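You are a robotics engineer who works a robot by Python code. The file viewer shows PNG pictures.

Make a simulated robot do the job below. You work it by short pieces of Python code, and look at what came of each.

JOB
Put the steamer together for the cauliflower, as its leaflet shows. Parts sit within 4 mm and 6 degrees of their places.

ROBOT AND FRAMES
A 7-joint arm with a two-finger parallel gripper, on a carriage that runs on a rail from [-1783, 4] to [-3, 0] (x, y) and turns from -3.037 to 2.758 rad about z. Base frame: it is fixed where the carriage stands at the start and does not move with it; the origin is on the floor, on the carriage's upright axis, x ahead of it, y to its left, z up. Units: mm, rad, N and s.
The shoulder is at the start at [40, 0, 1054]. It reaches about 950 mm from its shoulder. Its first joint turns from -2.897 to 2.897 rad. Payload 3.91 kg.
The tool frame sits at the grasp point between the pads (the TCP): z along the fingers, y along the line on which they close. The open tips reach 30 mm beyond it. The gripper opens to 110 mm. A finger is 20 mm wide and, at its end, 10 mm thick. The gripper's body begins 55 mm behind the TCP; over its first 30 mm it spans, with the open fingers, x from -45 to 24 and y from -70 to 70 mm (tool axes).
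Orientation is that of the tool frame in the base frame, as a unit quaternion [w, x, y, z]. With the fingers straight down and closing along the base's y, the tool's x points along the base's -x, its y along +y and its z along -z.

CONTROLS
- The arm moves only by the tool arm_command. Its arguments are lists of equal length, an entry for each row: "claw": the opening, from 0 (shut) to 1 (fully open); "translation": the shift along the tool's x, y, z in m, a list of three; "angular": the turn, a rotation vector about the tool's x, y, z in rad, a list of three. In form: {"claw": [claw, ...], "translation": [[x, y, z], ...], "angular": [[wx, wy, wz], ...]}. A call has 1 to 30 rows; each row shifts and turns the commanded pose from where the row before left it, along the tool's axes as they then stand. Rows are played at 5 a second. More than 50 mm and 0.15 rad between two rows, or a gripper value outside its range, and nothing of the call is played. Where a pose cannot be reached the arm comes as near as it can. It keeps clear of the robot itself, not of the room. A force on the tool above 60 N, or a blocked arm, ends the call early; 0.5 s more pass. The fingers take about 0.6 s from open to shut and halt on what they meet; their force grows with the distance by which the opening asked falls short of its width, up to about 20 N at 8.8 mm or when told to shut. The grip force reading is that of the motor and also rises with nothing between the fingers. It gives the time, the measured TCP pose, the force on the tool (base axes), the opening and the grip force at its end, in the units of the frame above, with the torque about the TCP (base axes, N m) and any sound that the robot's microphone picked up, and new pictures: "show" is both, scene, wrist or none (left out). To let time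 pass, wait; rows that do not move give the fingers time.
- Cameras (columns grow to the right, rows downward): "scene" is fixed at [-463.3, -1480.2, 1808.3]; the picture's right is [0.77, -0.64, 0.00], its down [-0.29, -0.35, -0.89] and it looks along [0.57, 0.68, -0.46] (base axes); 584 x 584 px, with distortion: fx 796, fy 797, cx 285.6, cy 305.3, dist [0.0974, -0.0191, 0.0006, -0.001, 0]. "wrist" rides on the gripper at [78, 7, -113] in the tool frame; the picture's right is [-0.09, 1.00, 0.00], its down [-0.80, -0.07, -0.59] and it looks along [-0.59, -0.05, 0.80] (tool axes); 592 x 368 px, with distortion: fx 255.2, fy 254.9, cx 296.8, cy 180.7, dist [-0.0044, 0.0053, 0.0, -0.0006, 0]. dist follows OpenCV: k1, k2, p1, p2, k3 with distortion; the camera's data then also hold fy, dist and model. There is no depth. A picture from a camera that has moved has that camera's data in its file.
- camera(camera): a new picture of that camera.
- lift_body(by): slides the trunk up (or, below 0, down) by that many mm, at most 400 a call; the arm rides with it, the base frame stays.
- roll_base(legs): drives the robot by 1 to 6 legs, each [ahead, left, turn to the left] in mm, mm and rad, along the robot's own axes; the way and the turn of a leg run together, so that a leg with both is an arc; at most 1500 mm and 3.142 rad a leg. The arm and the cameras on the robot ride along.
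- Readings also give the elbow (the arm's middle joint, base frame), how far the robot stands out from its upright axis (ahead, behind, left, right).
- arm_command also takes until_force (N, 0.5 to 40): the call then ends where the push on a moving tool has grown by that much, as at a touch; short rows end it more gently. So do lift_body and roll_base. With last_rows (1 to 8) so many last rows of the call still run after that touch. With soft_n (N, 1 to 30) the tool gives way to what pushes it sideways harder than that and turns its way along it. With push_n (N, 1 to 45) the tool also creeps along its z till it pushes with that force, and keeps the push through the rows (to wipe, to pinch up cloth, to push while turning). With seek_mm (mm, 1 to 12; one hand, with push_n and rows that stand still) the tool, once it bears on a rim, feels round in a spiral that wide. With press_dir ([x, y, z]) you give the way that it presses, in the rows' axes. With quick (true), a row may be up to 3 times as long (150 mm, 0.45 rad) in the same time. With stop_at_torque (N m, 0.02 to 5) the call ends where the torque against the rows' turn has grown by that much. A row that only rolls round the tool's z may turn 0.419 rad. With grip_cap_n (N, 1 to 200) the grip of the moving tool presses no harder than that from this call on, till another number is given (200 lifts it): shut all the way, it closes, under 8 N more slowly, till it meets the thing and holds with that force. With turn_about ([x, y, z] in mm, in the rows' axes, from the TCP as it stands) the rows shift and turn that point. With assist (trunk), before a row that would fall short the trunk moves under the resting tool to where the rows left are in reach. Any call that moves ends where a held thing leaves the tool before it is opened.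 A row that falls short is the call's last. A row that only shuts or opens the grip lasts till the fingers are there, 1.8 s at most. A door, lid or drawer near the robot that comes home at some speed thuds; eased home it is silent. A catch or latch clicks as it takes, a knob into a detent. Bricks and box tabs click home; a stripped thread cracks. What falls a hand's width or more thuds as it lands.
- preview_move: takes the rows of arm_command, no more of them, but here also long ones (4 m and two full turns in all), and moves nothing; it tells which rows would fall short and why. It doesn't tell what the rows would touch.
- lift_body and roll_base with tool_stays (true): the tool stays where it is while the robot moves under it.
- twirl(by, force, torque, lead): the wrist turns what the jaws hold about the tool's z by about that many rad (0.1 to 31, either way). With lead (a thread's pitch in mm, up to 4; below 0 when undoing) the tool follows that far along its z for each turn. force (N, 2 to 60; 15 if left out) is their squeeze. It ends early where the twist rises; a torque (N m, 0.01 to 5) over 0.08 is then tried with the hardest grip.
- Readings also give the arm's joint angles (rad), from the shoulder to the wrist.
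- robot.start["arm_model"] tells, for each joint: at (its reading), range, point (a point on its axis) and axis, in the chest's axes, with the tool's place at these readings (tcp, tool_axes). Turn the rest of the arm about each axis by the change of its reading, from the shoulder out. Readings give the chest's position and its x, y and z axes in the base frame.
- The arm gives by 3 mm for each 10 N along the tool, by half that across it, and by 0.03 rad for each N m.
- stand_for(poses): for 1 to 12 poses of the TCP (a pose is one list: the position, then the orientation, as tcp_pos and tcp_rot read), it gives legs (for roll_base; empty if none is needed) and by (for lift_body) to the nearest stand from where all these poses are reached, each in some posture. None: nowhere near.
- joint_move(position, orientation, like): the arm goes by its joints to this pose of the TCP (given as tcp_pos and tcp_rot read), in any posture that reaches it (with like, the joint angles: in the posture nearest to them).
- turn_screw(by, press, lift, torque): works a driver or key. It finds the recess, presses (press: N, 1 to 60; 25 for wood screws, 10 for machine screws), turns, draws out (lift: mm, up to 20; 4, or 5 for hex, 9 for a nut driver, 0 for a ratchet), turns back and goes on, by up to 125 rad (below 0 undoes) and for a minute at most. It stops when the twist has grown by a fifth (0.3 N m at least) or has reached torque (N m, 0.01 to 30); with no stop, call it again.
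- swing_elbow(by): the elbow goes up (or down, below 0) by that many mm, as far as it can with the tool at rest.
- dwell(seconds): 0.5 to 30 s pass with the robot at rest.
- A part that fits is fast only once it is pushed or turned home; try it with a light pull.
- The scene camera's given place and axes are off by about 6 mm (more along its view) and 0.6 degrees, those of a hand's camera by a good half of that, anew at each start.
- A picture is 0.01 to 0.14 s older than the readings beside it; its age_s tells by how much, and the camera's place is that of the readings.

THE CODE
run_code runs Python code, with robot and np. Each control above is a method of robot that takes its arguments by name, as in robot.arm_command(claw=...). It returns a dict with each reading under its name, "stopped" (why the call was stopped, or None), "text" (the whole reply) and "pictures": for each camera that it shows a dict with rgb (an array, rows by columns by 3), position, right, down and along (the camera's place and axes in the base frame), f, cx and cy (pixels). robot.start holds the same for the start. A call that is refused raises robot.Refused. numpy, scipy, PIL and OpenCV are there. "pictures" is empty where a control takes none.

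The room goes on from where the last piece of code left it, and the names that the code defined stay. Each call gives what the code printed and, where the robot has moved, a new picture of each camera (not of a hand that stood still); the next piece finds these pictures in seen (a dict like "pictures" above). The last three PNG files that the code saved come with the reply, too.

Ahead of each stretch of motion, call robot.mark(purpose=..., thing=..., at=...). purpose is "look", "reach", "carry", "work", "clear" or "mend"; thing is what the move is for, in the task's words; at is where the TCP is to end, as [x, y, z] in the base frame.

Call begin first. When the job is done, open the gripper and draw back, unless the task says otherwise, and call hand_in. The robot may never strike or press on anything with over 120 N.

Request:
begin()

```text
The code runs in /workdir/runs/start0.
clock: 0.0
tcp_pos: [223.8, -384.4, 1104.2]
tcp_rot: [0.0, 0.0, 1.0, 0.0]
contact_force: [1.1, 0.2, 0.2]
moment: [0.02, -0.02, 0.0]
finger_gap: 110.1
grip_force: 0.1
joint angles: [0.822, 0.127, -0.33, 1.885, 0.045, 1.136, -1.169]
elbow: [88.6, -70.7, 1423.1]
trunk travel left (down, up): [-499.0, 91.0]
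robot x, y, heading: [2.7, 3.0, 0.001]
stands out: [275.0, 1994.0, 240.0, 454.0]
chest position: [-0.1, -0.3, 1054.1]
chest axes: [[1.0, 0.0, 0.0], [0.0, 1.0, 0.0], [0.0, 0.0, 1.0]]
at 0 s; pictures: scene, wrist
```

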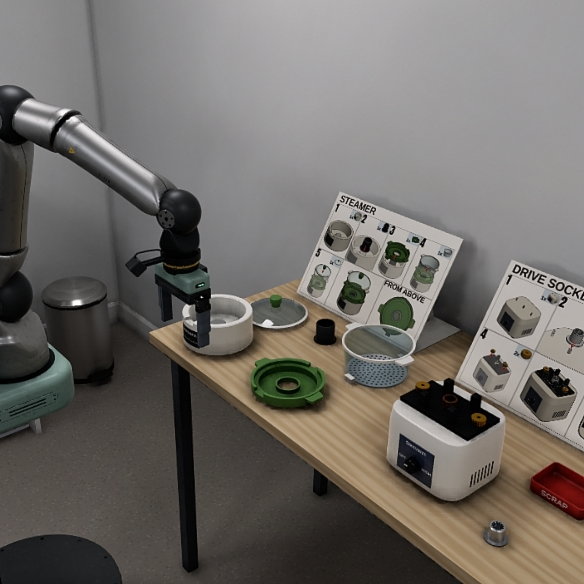

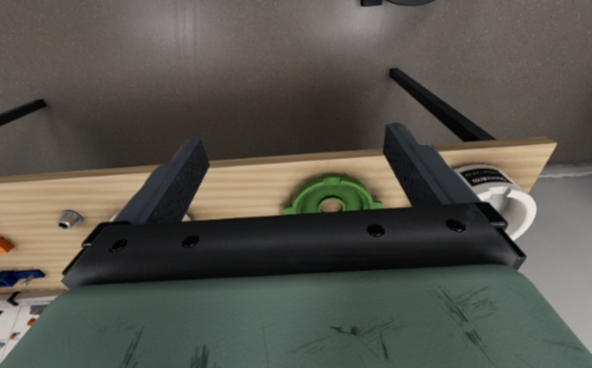

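```python
from PIL import Image
import cv2
s=robot.start
print({k:v for k,v in s.items() if k not in('pictures',)})
for k,p in s['pictures'].items():
    print(k,{a:b for a,b in p.items() if a!='rgb'})
ims=[robot.camera(camera='scene')['pictures']['scene']['rgb'].astype(float) for i in range(12)]
avg0=np.mean(ims,0)
def crop(im,x0,y0,x1,y1,sc,name):
    c=np.clip(im[y0:y1,x0:x1],0,255).astype(np.uint8)
    Image.fromarray(c).resize((int((x1-x0)*sc),int((y1-y0)*sc)),Image.LANCZOS).save(name)
crop(avg0,290,180,470,350,6,'a.png')
crop(avg0,160,270,430,430,4.5,'b.png')
```

```text
{'stopped': None, 'text': 'clock: 0.0\ntcp_pos: [223.8, -384.4, 1104.2]\ntcp_rot: [0.0, 0.0, 1.0, 0.0]\ncontact_force: [1.1, 0.2, 0.2]\nmoment: [0.02, -0.02, 0.0]\nfinger_gap: 110.1\ngrip_force: 0.1\njoint angles: [0.822, 0.127, -0.33, 1.885, 0.045, 1.136, -1.169]\nelbow: [88.6, -70.7, 1423.1]\ntrunk travel left (down, up): [-499.0, 91.0]\nrobot x, y, heading: [2.7, 3.0, 0.001]\nstands out: [275.0, 1994.0, 240.0, 454.0]\nchest position: [-0.1, -0.3, 1054.1]\nchest axes: [[1.0, 0.0, 0.0], [0.0, 1.0, 0.0], [0.0, 0.0, 1.0]]', 'clock': 0.0, 'tcp_pos': [223.8, -384.4, 1104.2], 'tcp_rot': [0.0, 0.0, 1.0, 0.0], 'contact_force': [1.1, 0.2, 0.2], 'moment': [0.02, -0.02, 0.0], 'finger_gap': 110.1, 'grip_force': 0.1, 'joint angles': [0.822, 0.127, -0.33, 1.885, 0.045, 1.136, -1.169], 'elbow': [88.6, -70.7, 1423.1], 'trunk travel left (down, up)': [-499.0, 91.0], 'robot x, y, heading': [2.7, 3.0, 0.001], 'stands out': [275.0, 1994.0, 240.0, 454.0], 'chest position': [-0.1, -0.3, 1054.1], 'chest axes': [[1.0, 0.0, 0.0], [0.0, 1.0, 0.0], [0.0, 0.0, 1.0]], 'arm_model': {'at': [0.82257, 0.12723, -0.32952, 1.88565, 0.04555, 1.13586, -1.16867], 'range': [[-2.86234, 2.86234], [-1.46608, 2.05949], [-2.56563, 2.56563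], [0.03491, 2.56563], [-2.86234, 2.86234], [-2.00713, 2.00713], [-3.00197, 3.00197]], 'point': [[40.0, 0.0, -160.0], [40.0, 0.0, 0.0], [49.8, -10.6, 113.1], [88.0, -69.6, 372.4], [136.7, -179.8, 358.1], [223.6, -384.1, 254.9], [223.6, -384.0, 184.9]], 'axis': [[0.0, 0.0, -1.0], [0.7329, 0.6804, 0.0], [0.0863, -0.093, 0.9919], [0.9118, 0.4086, -0.041], [0.355, -0.8345, -0.4214], [0.9203, 0.3913, 0.0002], [0.0002, 0.0, -1.0]], 'slides': [False, False, False, False, False, False, False], 'tcp': [223.6, -384.0, 49.9], 'tool_axes': [[-1.0, 0.0, -0.0002], [0.0, 1.0, 0.0], [0.0002, 0.0, -1.0]]}}
scene {'position': array([ -463.3, -1480.2,  1808.3]), 'right': array([ 0.7669, -0.6418,  0.    ]), 'down': array([-0.2933, -0.3505, -0.8894]), 'along': array([ 0.5708,  0.6821, -0.4571]), 'f': 796.0, 'cx': 285.6, 'cy': 305.3, 'fy': 797.0, 'dist': array([ 0.0974, -0.0191,  0.0006, -0.001 ,  0.    ]), 'model': 'radial', 'age_s': 0.084}
wrist {'position': array([ 144.2, -375.9, 1216.8]), 'right': array([ 8.510e-02,  9.964e-01, -2.000e-04]), 'down': array([ 0.8013, -0.0683,  0.5944]), 'along': array([ 0.5921, -0.0508, -0.8042]), 'f': 255.2, 'cx': 296.8, 'cy': 180.7, 'fy': 254.9, 'dist': array([-0.0044,  0.0053,  0.    , -0.0006,  0.    ]), 'model': 'radial', 'age_s': 0.05}
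at 0 s; pictures: a.png, b.png
```

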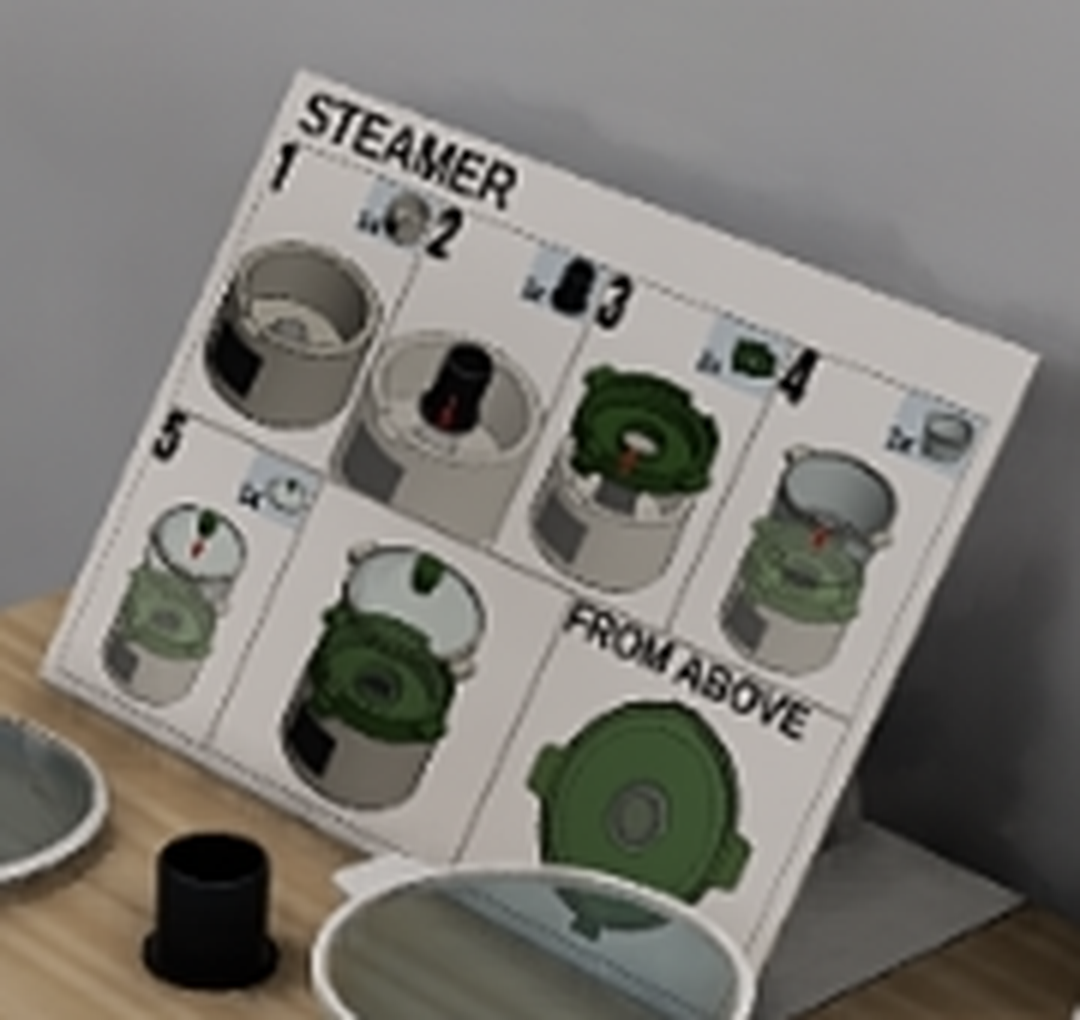

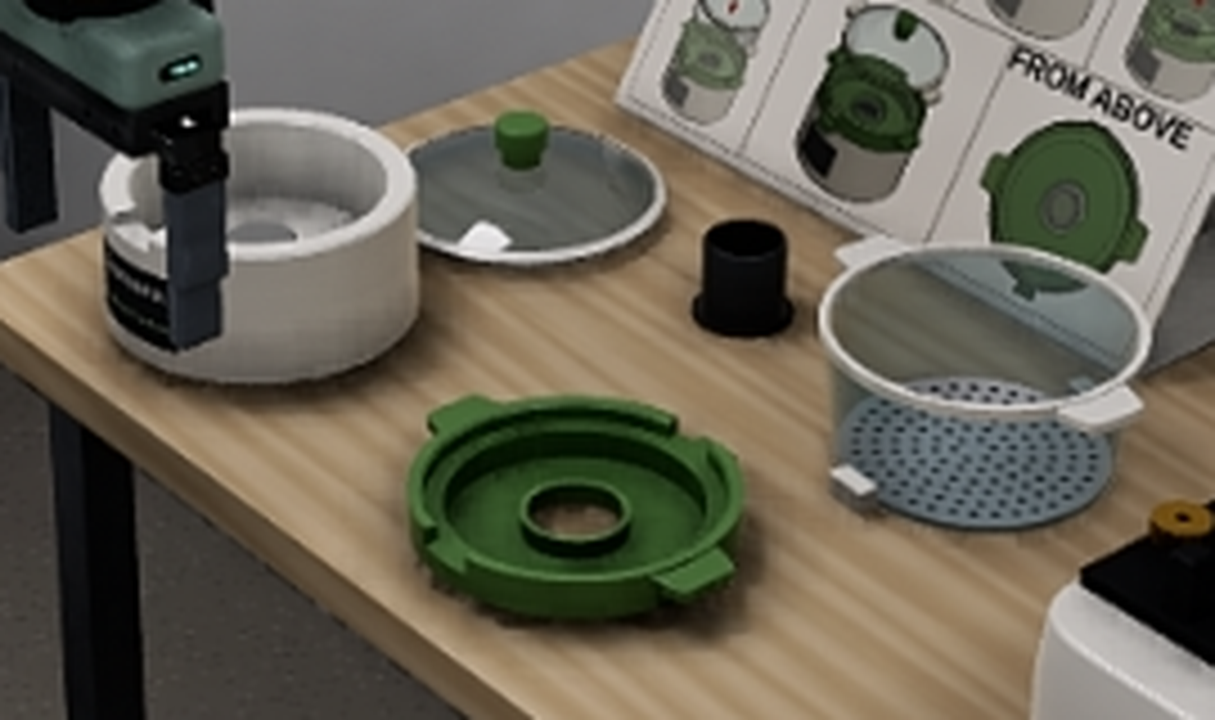

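```python
from scipy.spatial.transform import Rotation as Rot
from scipy.optimize import least_squares
np.set_printoptions(precision=3,suppress=True,linewidth=150)
def grab(cam,n=8):
    ps=[robot.camera(camera=cam)['pictures'][cam] for i in range(n)]
    p=dict(ps[-1]); p['rgb']=np.mean([q['rgb'].astype(float) for q in ps],0); return p
def K(p): return np.array([[p['f'],0,p['cx']],[0,p['fy'],p['cy']],[0,0,1.]])
def RM(p):
    M=np.array([p['right'],p['down'],p['along']]); u,s_,v=np.linalg.svd(M); return u@v
def ray(p,uv):
    uv=np.array(uv,float).reshape(-1,1,2)
    n=cv2.undistortPoints(uv,K(p),np.array(p['dist'])).reshape(-1,2)
    d=np.c_[n,np.ones(len(n))]@RM(p)
    return d/np.linalg.norm(d,axis=1,keepdims=True)
def onz(p,uv,z):
    d=ray(p,uv); t=(z-p['position'][2])/d[:,2]
    return np.squeeze(p['position']+d*t[:,None])
def proj(p,P):
    P=np.array(P,float).reshape(-1,3)
    c=(P-p['position'])@RM(p).T
    uv,_=cv2.projectPoints(c,np.zeros(3),np.zeros(3),K(p),np.array(p['dist']))
    return uv.reshape(-1,2)
def tri(obs):
    A=np.zeros((3,3));b=np.zeros(3)
    for p,uv in obs:
        d=ray(p,uv)[0];M=np.eye(3)-np.outer(d,d);A+=M;b+=M@p['position']
    X=np.linalg.solve(A,b)
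    return X,[np.round(proj(p,X)[0]-uv,1) for p,uv in obs]
from PIL import ImageDraw
def gcrop(p,x0,y0,x1,y1,sc,name,step=10,gamma=1.0,curves=None):
    im=p['rgb'] if isinstance(p,dict) else p
    c=np.clip(255*(np.clip(im[y0:y1,x0:x1],0,255)/255.)**gamma,0,255).astype(np.uint8)
    I=Image.fromarray(c).resize((int((x1-x0)*sc),int((y1-y0)*sc)),Image.BICUBIC)
    d=ImageDraw.Draw(I)
    for x in range((x0//step+1)*step,x1,step):
        X=(x-x0+.5)*sc; d.line([(X,0),(X,6)],fill=(255,0,0)); d.text((X-8,7),str(x),fill=(255,255,0))
    for y in range((y0//step+1)*step,y1,step):
        Y=(y-y0+.5)*sc; d.line([(0,Y),(6,Y)],fill=(255,0,0)); d.text((8,Y-5),str(y),fill=(255,255,0))
    for x in range((x0//step+1)*step,x1,step):
        for y in range((y0//step+1)*step,y1,step):
            X=(x-x0+.5)*sc;Y=(y-y0+.5)*sc; d.point([(X,Y),(X+1,Y),(X,Y+1),(X+1,Y+1)],fill=(255,0,255))
    for cv in (curves or []):
        for u,v in proj(p,cv):
            X=(u-x0+.5)*sc;Y=(v-y0+.5)*sc; d.ellipse([X-1,Y-1,X+1,Y+1],fill=(255,0,0))
    I.save(name)
S0=grab('scene',16); W0=grab('wrist',8)
gcrop(W0,270,120,570,250,4,'a.png',20)
gcrop(S0,140,280,340,420,6,'b.png')
gcrop(S0,300,300,430,400,9,'c.png')
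```

```text
at 0 s; pictures: a.png, b.png, c.png
```

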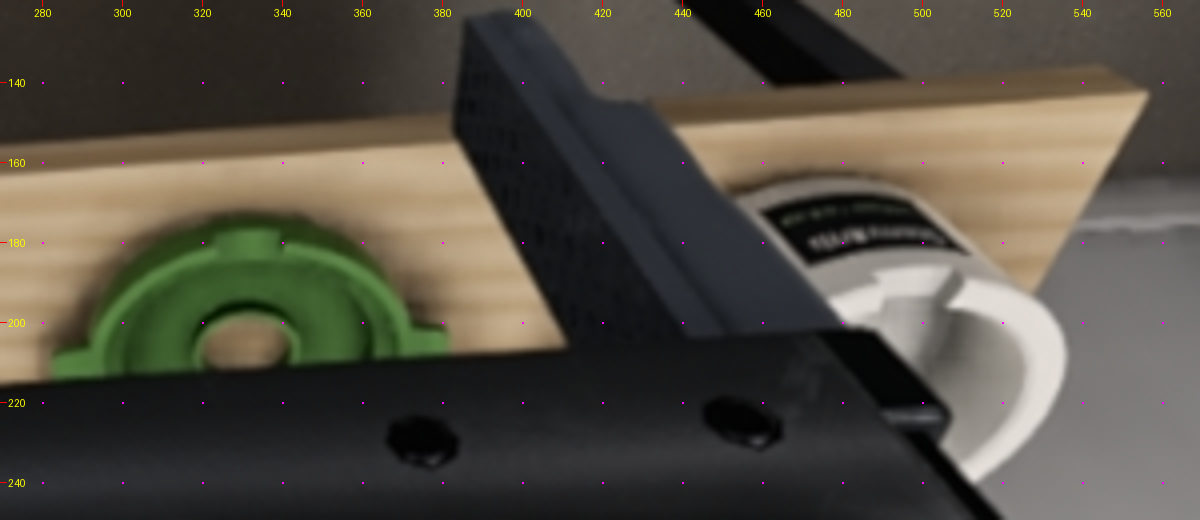

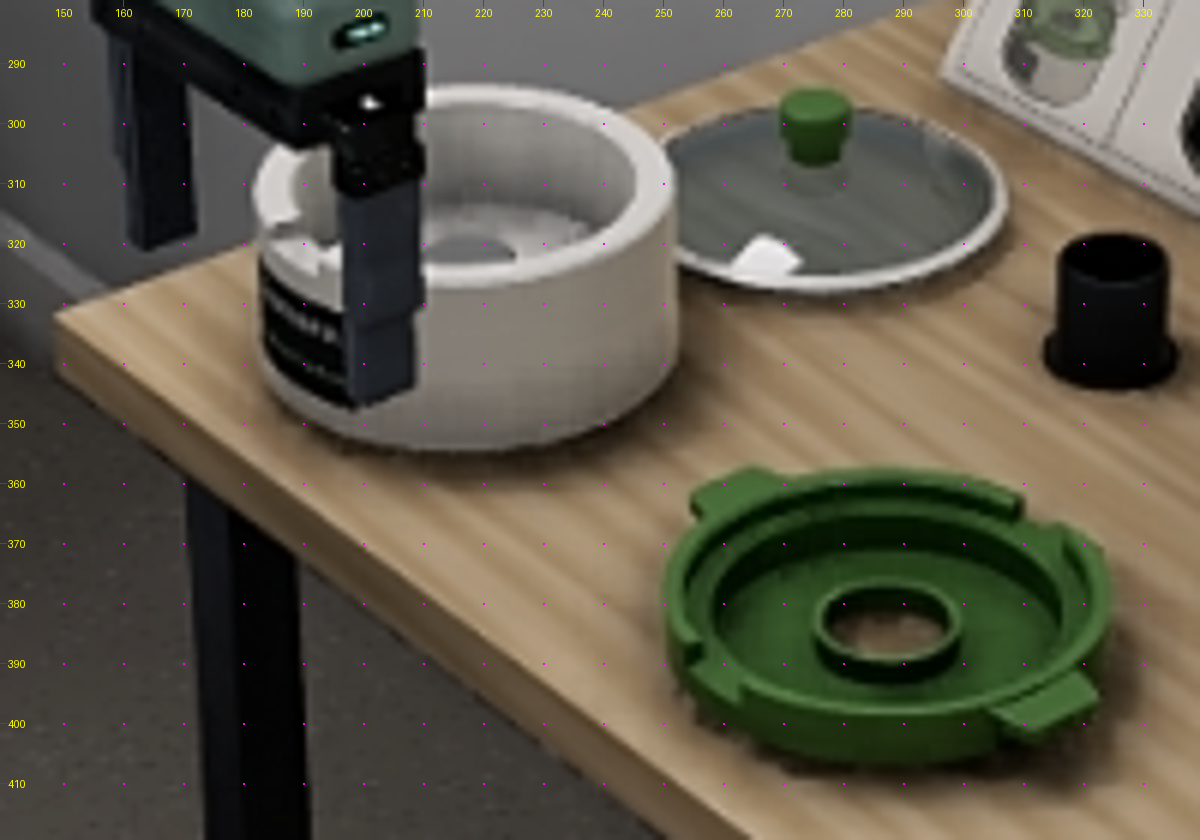

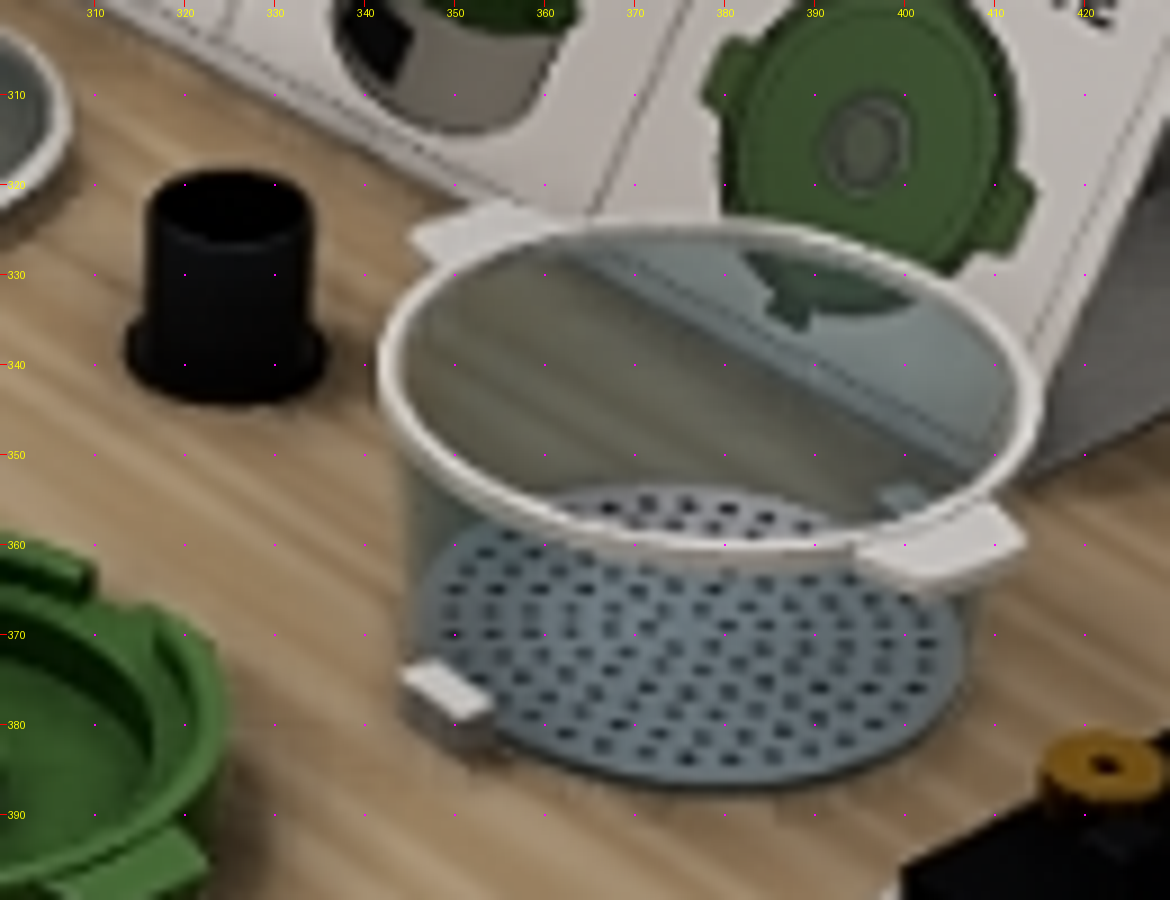

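```python
print('corner',tri([(S0,(148.3,331.7)),(W0,(556.5,142.3))]))
print('tray hub',tri([(S0,(287.3,383.2)),(W0,(332,207))]))
print('tray handle R near corner',tri([(S0,(254.5,362.3)),(W0,(381.5,202.5))]))
print('tray handle L near corner',tri([(S0,(311.5,401.5)),(W0,(282.5,208.5))]))
print('socket',tri([(S0,(497,528)),(W0,(65,224))]))
def fitc(p,uvs,z):
    P=onz(p,uvs,z)[:,:2]
    A=np.c_[2*P,np.ones(len(P))];b=(P**2).sum(1)
    x=np.linalg.lstsq(A,b,rcond=None)[0]; r=np.sqrt(x[2]+x[0]**2+x[1]**2)
    return x[:2],r,np.round(np.linalg.norm(P-x[:2],axis=1)-r,1)
```

```text
corner (array([331.272, -42.352, 911.864]), [array([ 1.5, -0.3]), array([ 2.4, -2.3])])
tray hub (array([ 496.013, -335.682,  842.616]), [array([-1.2,  1.6]), array([0.1, 2.2])])
tray handle R near corner (array([ 473.326, -246.52 ,  863.82 ]), [array([-1.3,  1.6]), array([0.1, 2.5])])
tray handle L near corner (array([ 482.309, -432.781,  851.366]), [array([-0.9,  1.3]), array([0. , 1.8])])
socket (array([ 497.196, -900.791,  833.855]), [array([ 0.3, -0.6]), array([ 0. , -0.5])])
at 0 s; pictures: none, as the robot has not moved
```

```python
for zt in (815,825,835):
    print('zt',zt,'corner',onz(S0,(148.3,331.7),zt),onz(W0,(556.5,142.3),zt))
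zt=825
print('tube base',onz(S0,(324.7,338.6),zt+2),'top',[onz(S0,(325,322.3),z) for z in (865,870,875)])
print('lid',fitc(S0,[(307.5,312),(278,328),(255,322.5),(300,321),(290,298.7),(255,302)],zt+4))
print('knob',[onz(S0,(275.3,297),z) for z in (860,865,870,875)])
print('basket bottom',fitc(S0,[(407,371),(378,387.5),(360,384),(397,383.5),(376,353.3),(346,368)],zt+2))
for z in (890,900,910): print('basket top',z,fitc(S0,[(341.3,340),(415.3,345),(380,361),(376,323.5),(355,356.5),(400,328.5)],z))
print('base bottom',fitc(S0,[(217,354.5),(240,350),(195,350.5),(250,343),(186,344)],zt))
for z in (890,900,910): print('base top',z,fitc(S0,[(181.5,311),(252.3,310),(218,293.5),(218,327),(240,297.5),(240,323)],z))
for z in (845,850,855): print('tray top',z,fitc(S0,[(250,378),(324.7,378),(287,357),(287,398.7),(270,396.5),(303,359.5)],z))
print('leaflet', onz(S0,(296,292),zt), onz(S0,(413,353),zt), onz(S0,(460,330),zt))
def Rq(q): return Rot.from_quat([q[1],q[2],q[3],q[0]])
T=np.array(s['tcp_pos']);R=Rq(s['tcp_rot']).as_matrix()
tips=np.array([[x,y,30] for y in(-65,-55,55,65) for x in(-10,10)])@R.T+T
print(proj(S0,tips)); print(proj(W0,tips))
gcrop(S0,140,290,230,360,12,'a.png',gamma=.6,curves=[tips])
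gcrop(W0,150,100,450,200,4,'b.png',gamma=.6,curves=[tips])
```

```text
zt 815 corner [413.397 114.321 815.   ] [395.05   61.877 815.   ]
zt 825 corner [404.571  98.268 825.   ] [388.807  50.982 825.   ]
zt 835 corner [395.745  82.215 835.   ] [382.564  40.087 835.   ]
tube base [ 720.533 -217.504  827.   ] top [array([ 730.614, -206.333,  865.   ]), array([ 724.285, -213.086,  870.   ]), array([ 717.957, -219.838,  875.   ])]
lid (array([716.724, -32.574]), np.float64(83.19729065875943), array([-1.1,  5.3, -2.7, -3.5,  2.4, -0.7]))
knob [array([730.931, -10.454, 860.   ]), array([724.634, -18.204, 865.   ]), array([718.337, -25.953, 870.   ]), array([712.04 , -33.702, 875.   ])]
basket bottom (array([ 713.323, -402.204]), np.float64(72.84047180143715), array([-1.6,  2.2,  1.2, -1.4,  2.4, -3.1]))
basket top 890 (array([ 729.32 , -387.766]), np.float64(86.55169602149796), array([-2.3, -0.9, -0.2,  1.4,  2. , -0.1]))
basket top 900 (array([ 716.332, -399.663]), np.float64(85.60917510217126), array([-2.2, -0.9, -0.2,  1.4,  2. , -0.1]))
basket top 910 (array([ 703.345, -411.559]), np.float64(84.66665418284907), array([-2.2, -0.9, -0.2,  1.3,  2. , -0.1]))
base bottom (array([524.667, -38.75 ]), np.float64(84.98719585313967), array([ 0.2,  0.2, -0.5, -0.2,  0.3]))
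base top 890 (array([536.441, -19.303]), np.float64(89.2785225033588), array([-1.3, -1.5,  2.8, -0.3, -2. ,  2.2]))
base top 900 (array([525.554, -35.212]), np.float64(88.30630729596464), array([-1.3, -1.5,  2.8, -0.3, -2. ,  2.2]))
base top 910 (array([514.667, -51.121]), np.float64(87.3340920885201), array([-1.3, -1.4,  2.7, -0.3, -2. ,  2.2]))
tray top 845 (array([ 515.874, -315.723]), np.float64(85.54473961627107), array([-1.9, -1.2,  2.1,  0.9,  0.8, -0.7]))
tray top 850 (array([ 510.792, -321.768]), np.float64(85.10072041344756), array([-1.9, -1.2,  2.1,  0.8,  0.8, -0.7]))
tray top 855 (array([ 505.709, -327.812]), np.float64(84.65670121062078), array([-1.9, -1.2,  2. ,  0.8,  0.8, -0.7]))
leaflet [839.068  30.804 825.   ] [ 839.196 -403.317  825.   ] [1016.465 -402.008  825.   ]
[[215.156 353.706]
 [205.988 357.396]
 [211.941 351.541]
 [202.789 355.196]
 [178.436 329.01 ]
 [169.462 332.31 ]
 [175.549 327.071]
 [166.591 330.341]]
[[199.191 168.904]
 [189.23  142.443]
 [213.775 167.85 ]
 [204.868 141.225]
 [380.027 155.855]
 [383.602 127.361]
 [395.666 154.728]
 [400.461 126.059]]
at 0 s; pictures: a.png, b.png
```

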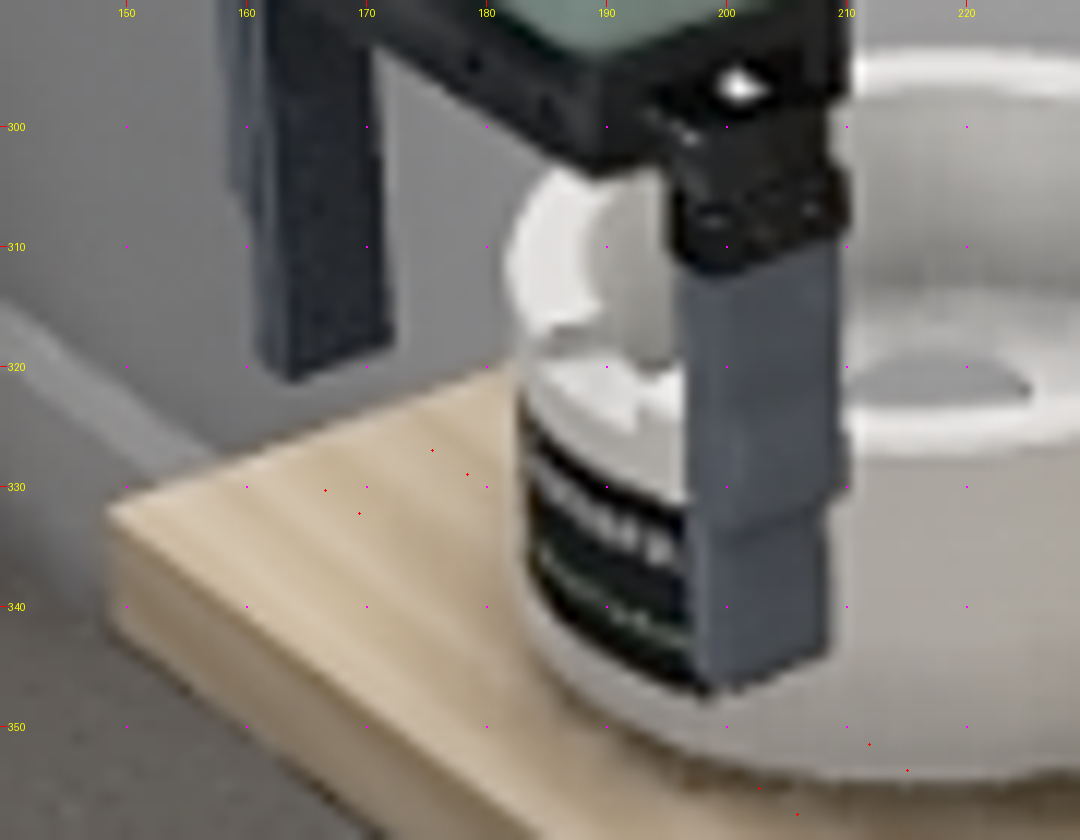

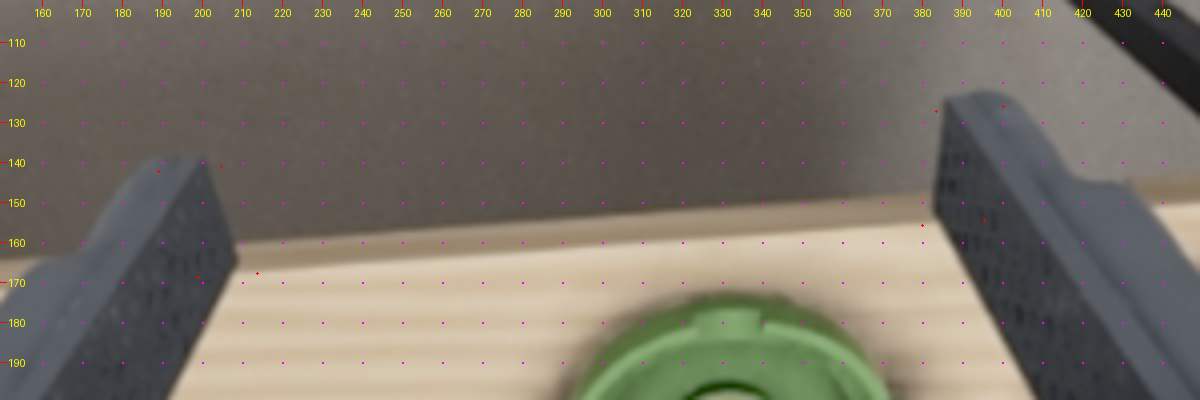

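```python
def rotcam(p,rv,dp=(0,0,0)):
    q=dict(p); M=Rot.from_rotvec(rv).as_matrix()@RM(p)
    q['right'],q['down'],q['along']=M; q['position']=p['position']+np.array(dp)@RM(p); return q
obsS=np.array([[208.5,344],[199,347.7],[172.3,318],[163.7,321.3]]); tp=np.array([[-10,-64,27],[10,-64,27],[-10,55,27],[10,55,27]])@R.T+T
r=least_squares(lambda x:(proj(rotcam(S0,[x[0],x[1],0]),tp)-obsS).ravel(),[0,0]); print(r.x,r.fun)
S0c=rotcam(S0,[*r.x,0])
print('tray hub',tri([(S0c,(287.3,383.2)),(W0,(332,207))]))
print('socket',tri([(S0c,(497,528)),(W0,(65,224))]))
print('corner',tri([(S0c,(148.3,331.7)),(W0,(556.5,142.3))]))
for zt in (790,800,810,825): print('tube',onz(S0c,(324.7,338.6),zt+2))
gcrop(W0,275,160,390,220,10,'a.png',gamma=.7)
gcrop(S0,240,345,335,415,12,'b.png',gamma=.6)
# rectified leaflet
src=np.float32([[340,191.5],[463,239],[413,353],[296,292.5]]); dst=np.float32([[0,0],[1400,0],[1400,990],[0,990]])
H=cv2.getPerspectiveTransform(src,dst)
Image.fromarray(np.clip(cv2.warpPerspective(S0['rgb'].astype(np.float32),H,(1400,990),flags=cv2.INTER_LANCZOS4)*1.2,0,255).astype(np.uint8)).save('c.png')
```

```text
[ 0.011 -0.008] [ 0.187 -0.782  0.504 -0.804 -0.142  0.798 -0.542  0.792]
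tray hub (array([ 519.83 , -332.375,  811.044]), [array([-0.1,  0.2]), array([0. , 0.2])])
socket (array([ 504.203, -915.006,  820.962]), [array([ 1.5, -2.3]), array([ 0.2, -2.2])])
corner (array([390.406,  49.561, 825.496]), [array([-0.9,  0.1]), array([-1.1,  1. ])])
tube [ 743.98  -215.894  792.   ]
tube [ 732.1   -228.335  802.   ]
tube [ 720.221 -240.775  812.   ]
tube [ 702.402 -259.435  827.   ]
at 0 s; pictures: a.png, b.png, c.png
```

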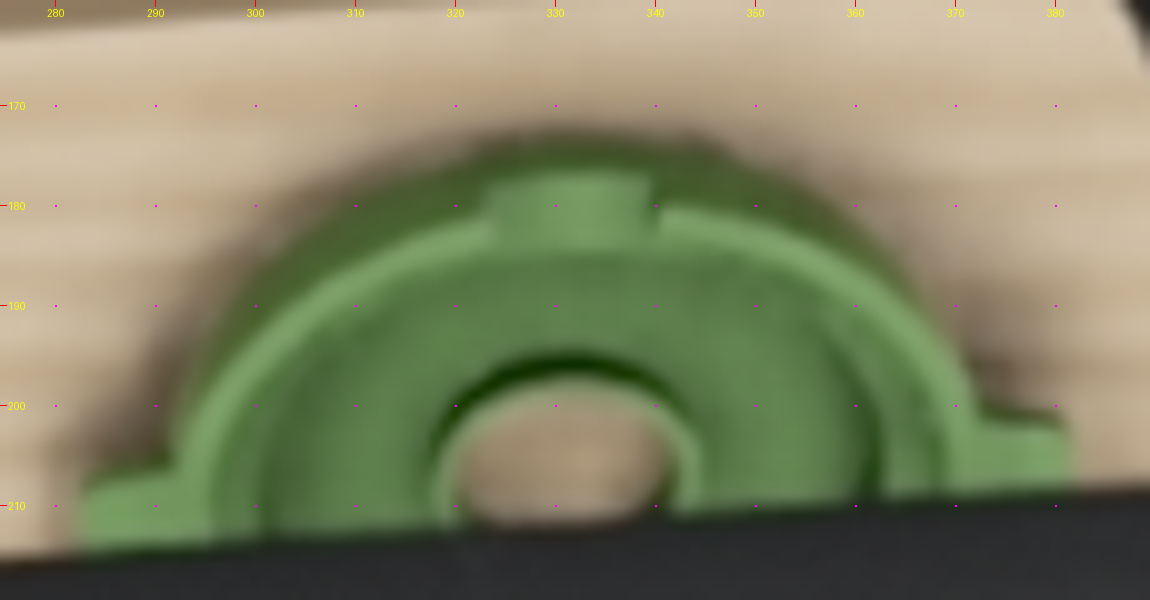

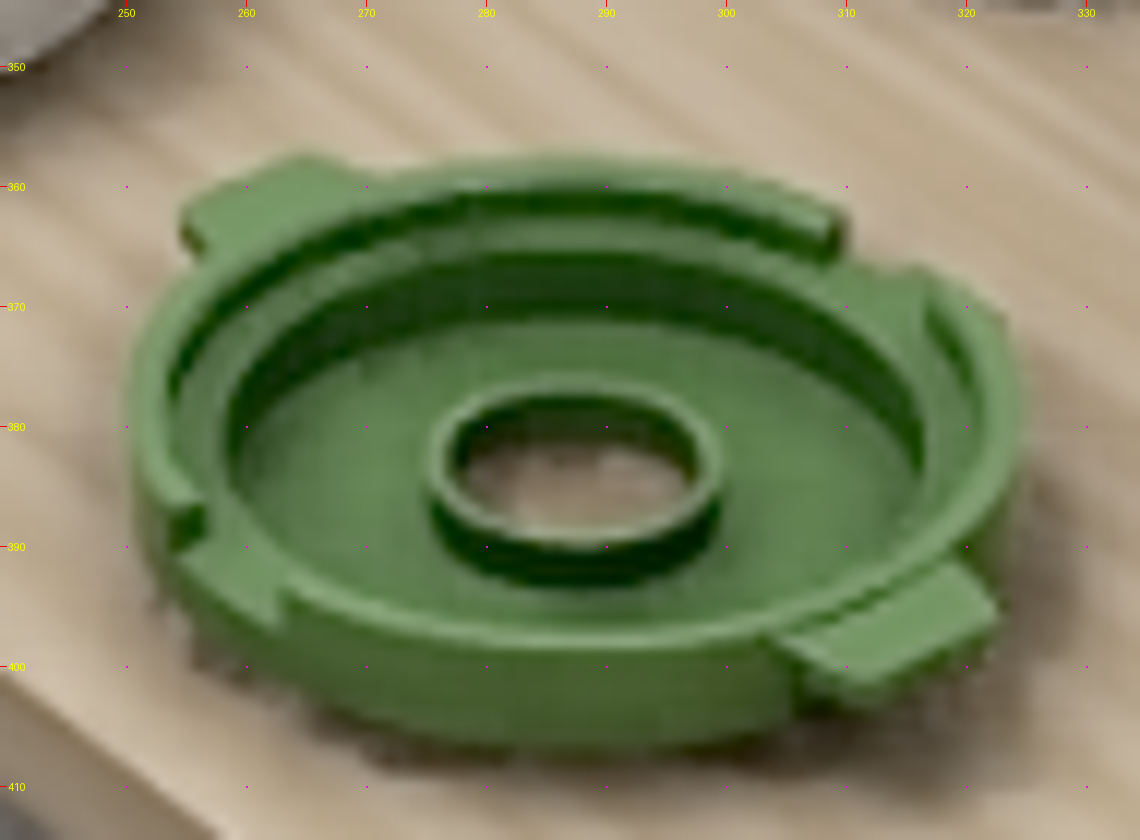

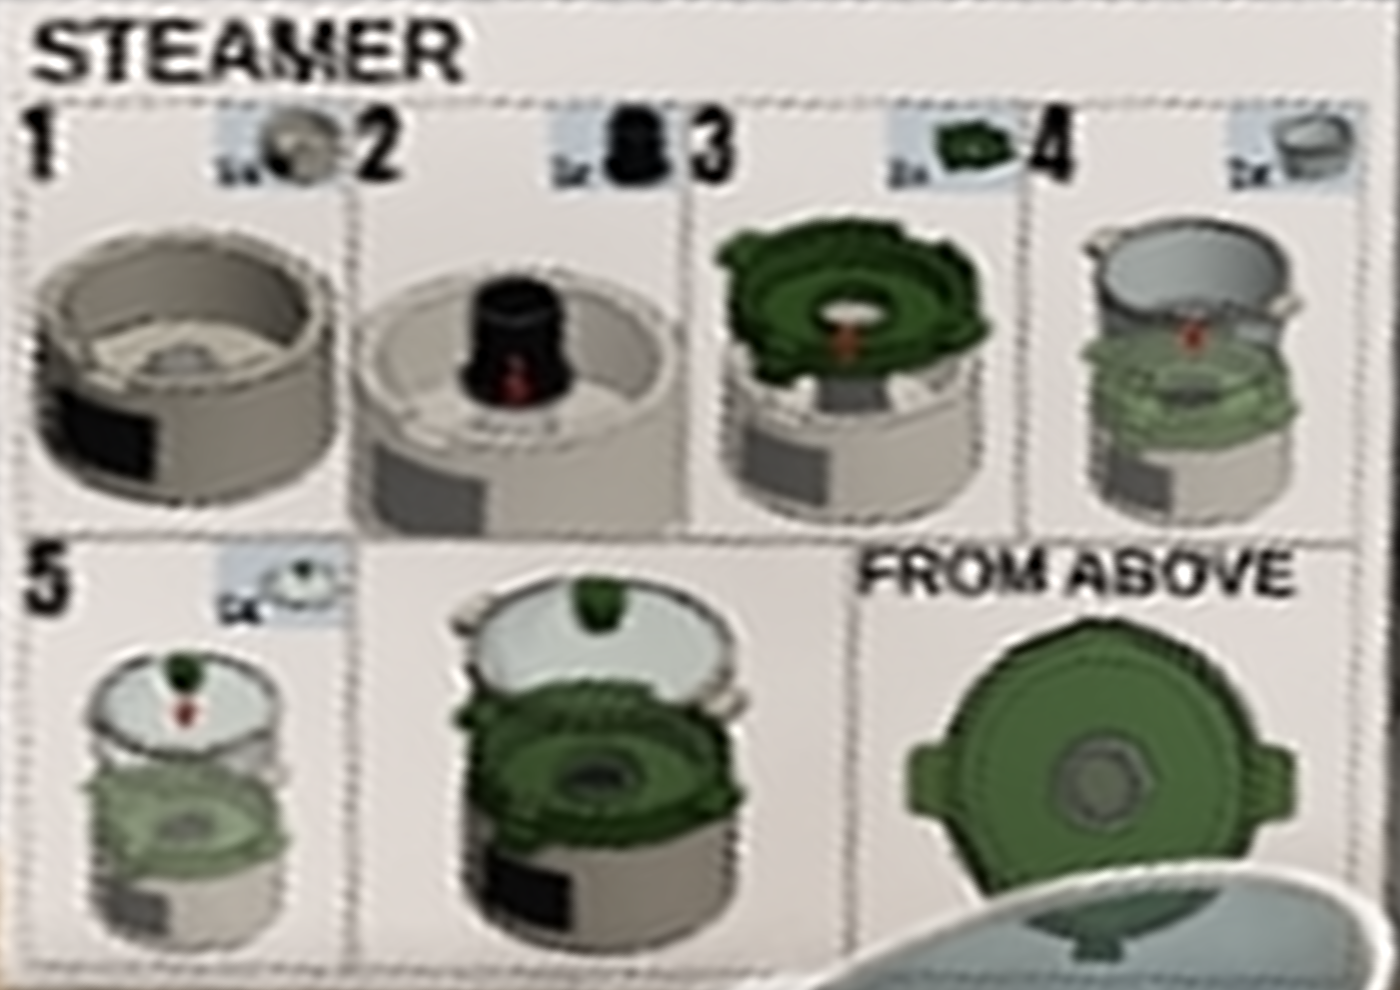

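```python
R0=np.array([[-1.,0,0],[0,1,0],[0,0,-1]])
def ori(yaw=0,pitch=0):
    return Rot.from_euler('z',yaw,degrees=True).as_matrix()@Rot.from_euler('y',pitch,degrees=True).as_matrix()@R0
def toq(M):
    q=Rot.from_matrix(M).as_quat(); return [q[3],q[0],q[1],q[2]]
st={'p':np.array(s['tcp_pos']),'R':Rq(s['tcp_rot']).as_matrix(),'claw':1.0,'last':s}
def show(r):
    M=Rq(r['tcp_rot']).as_matrix()@R0.T
    print('t',r['clock'],'pos',r['tcp_pos'],'ypr',Rot.from_matrix(M).as_euler('ZYX',degrees=True),'F',r['contact_force'],'M',r['moment'],'gap',r['finger_gap'],'gf',r['grip_force'],'stop',r['stopped'])
    print('  q',r['joint angles'],{k:v for k,v in r.items() if k not in s and k!='pictures'})
def rows_from(ps,Rs,cl,p0=None,Rr=None):
    p=st['p'] if p0 is None else p0; Rc=st['R'] if Rr is None else Rr
    tr=[];an=[]
    for P,Q in zip(ps,Rs):
        tr.append((Rc.T@(P-p)/1000).tolist()); an.append(Rot.from_matrix(Rc.T@Q).as_rotvec().tolist()); p=P;Rc=Q
    return dict(claw=[float(c) for c in cl],translation=tr,angular=an)
def plan(pts,Rt=None,claw=None,v=40,w=0.12,rv=None,rspan=(0,1),blend=40,n=None):
    # polyline with rounded corners, eased start and end
    P=[st['p']]+[np.array(x,float) for x in pts]
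    dense=[P[0]]
    for i in range(1,len(P)-1):
        a,b,c=P[i-1],P[i],P[i+1]
        la,lc=np.linalg.norm(a-b),np.linalg.norm(c-b)
        A=b+(a-b)/la*min(blend,la/2);C=b+(c-b)/lc*min(blend,lc/2)
        for t in np.linspace(0,1,15): dense.append((1-t)**2*A+2*t*(1-t)*b+t*t*C)
    dense.append(P[-1]); dense=np.array(dense)
    sL=np.r_[0,np.cumsum(np.linalg.norm(np.diff(dense,axis=0),axis=1)+1e-9)];L=sL[-1]
    if rv is None: rv=np.zeros(3) if Rt is None else Rot.from_matrix(Rt@st['R'].T).as_rotvec()
    ang=np.linalg.norm(rv)/(rspan[1]-rspan[0])
    m=max(L/v,ang/w)
    N=n or int(np.ceil(m))+(1 if m>2 else 0); N=max(N,1)
    wt=np.ones(N)
    if N>3: wt[0]=wt[-1]=.5
    u=np.cumsum(wt)/wt.sum()
    ps=[np.array([np.interp(x*L,sL,dense[:,k]) for k in range(3)]) for x in u]
    Rs=[Rot.from_rotvec(np.array(rv)*np.clip((x-rspan[0])/(rspan[1]-rspan[0]),0,1)).as_matrix()@st['R'] for x in u]
    c=st['claw'] if claw is None else claw
    return ps,Rs,[c]*N
def play(pl,**kw):
    ps,Rs,cl=pl
    for i in range(0,len(ps),30):
        r=robot.arm_command(**rows_from(ps[i:i+30],Rs[i:i+30],cl[i:i+30]),**kw)
        st['last']=r; j=min(i+30,len(ps))-1; st['claw']=cl[j]
        if r['stopped']:
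            st['p']=np.array(r['tcp_pos']);st['R']=Rq(r['tcp_rot']).as_matrix();break
        st['p']=ps[j];st['R']=Rs[j]
    show(r); return r
def prev(pl): 
    print(robot.preview_move(**rows_from(*[x[:30] for x in pl]))['text'])
def wshot(n=8):
    p=grab('wrist',n); p['T']=np.array(st['last']['tcp_pos']); p['R']=Rq(st['last']['tcp_rot']).as_matrix(); return p
W0['T']=T;W0['R']=R
prev(plan([[500,-300,1080],[720,-240,980],[720,-240,850]],ori()))
robot.mark(purpose='reach',thing='black tube of the steamer',at=[725,-235,850])
r=play(plan([[490,-305,1080]],ori()))
W1=wshot(); S1=grab('scene',16)
gcrop(W1,0,0,592,240,2.5,'a.png',20)
```

```text
every row is in reach
t 2.1 pos [490.4, -305.6, 1078.4] ypr [0.    0.115 0.   ] F [0.1, 0.1, 0.4] M [0.02, 0.0, 0.01] gap 110.1 gf 0.0 stop None
  q [0.485, 0.442, -0.15, 1.511, 0.068, 1.194, -0.648] {"joints allow a turn about the tool's z of": [4.363, -2.618]}
at 2 s; pictures: scene, wrist, a.png
```

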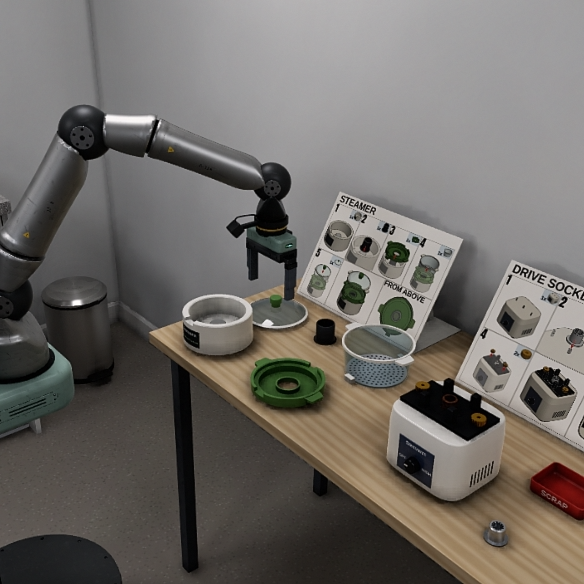

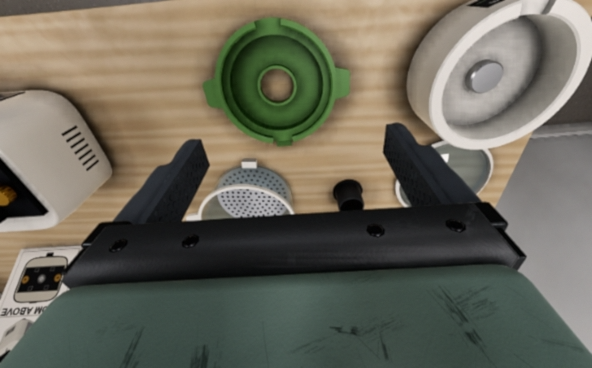

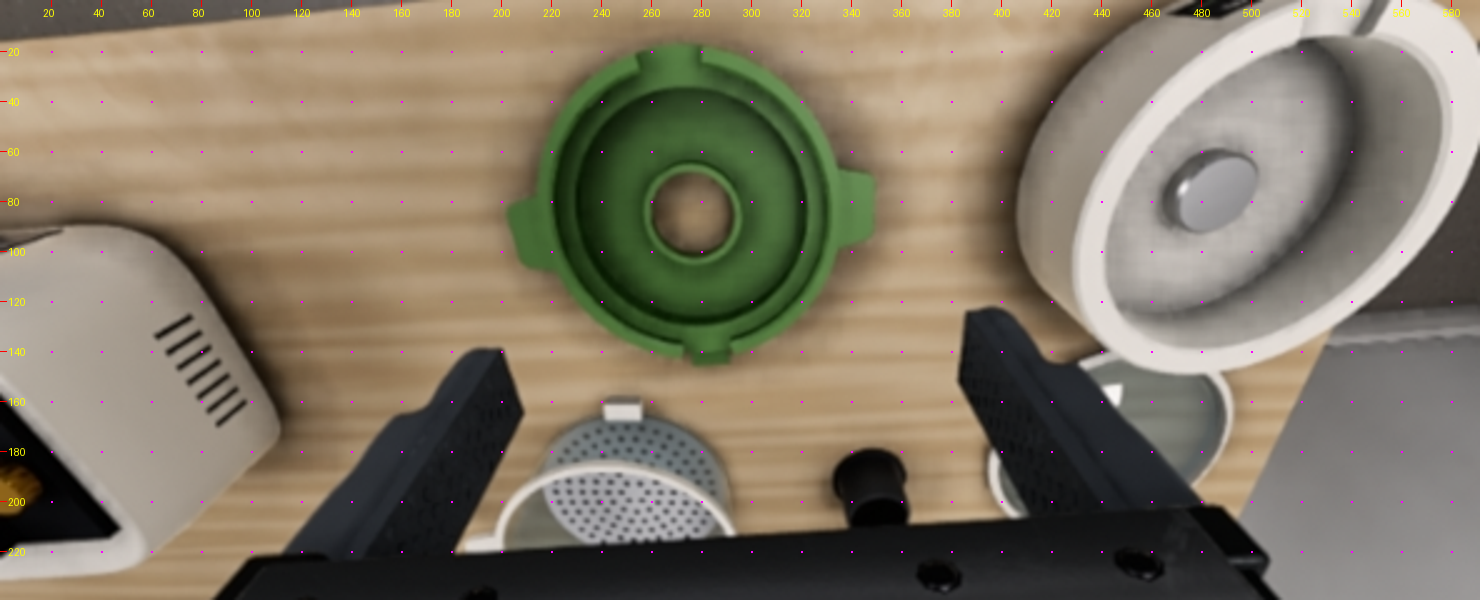

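```python
gcrop(W1,195,5,365,160,7,'a.png',gamma=.7)
gcrop(W1,390,0,592,210,5.5,'b.png',gamma=1.3)
gcrop(S1,175,280,345,365,8,'c.png',gamma=1.0)
```

```text
at 2 s; pictures: a.png, b.png, c.png
```

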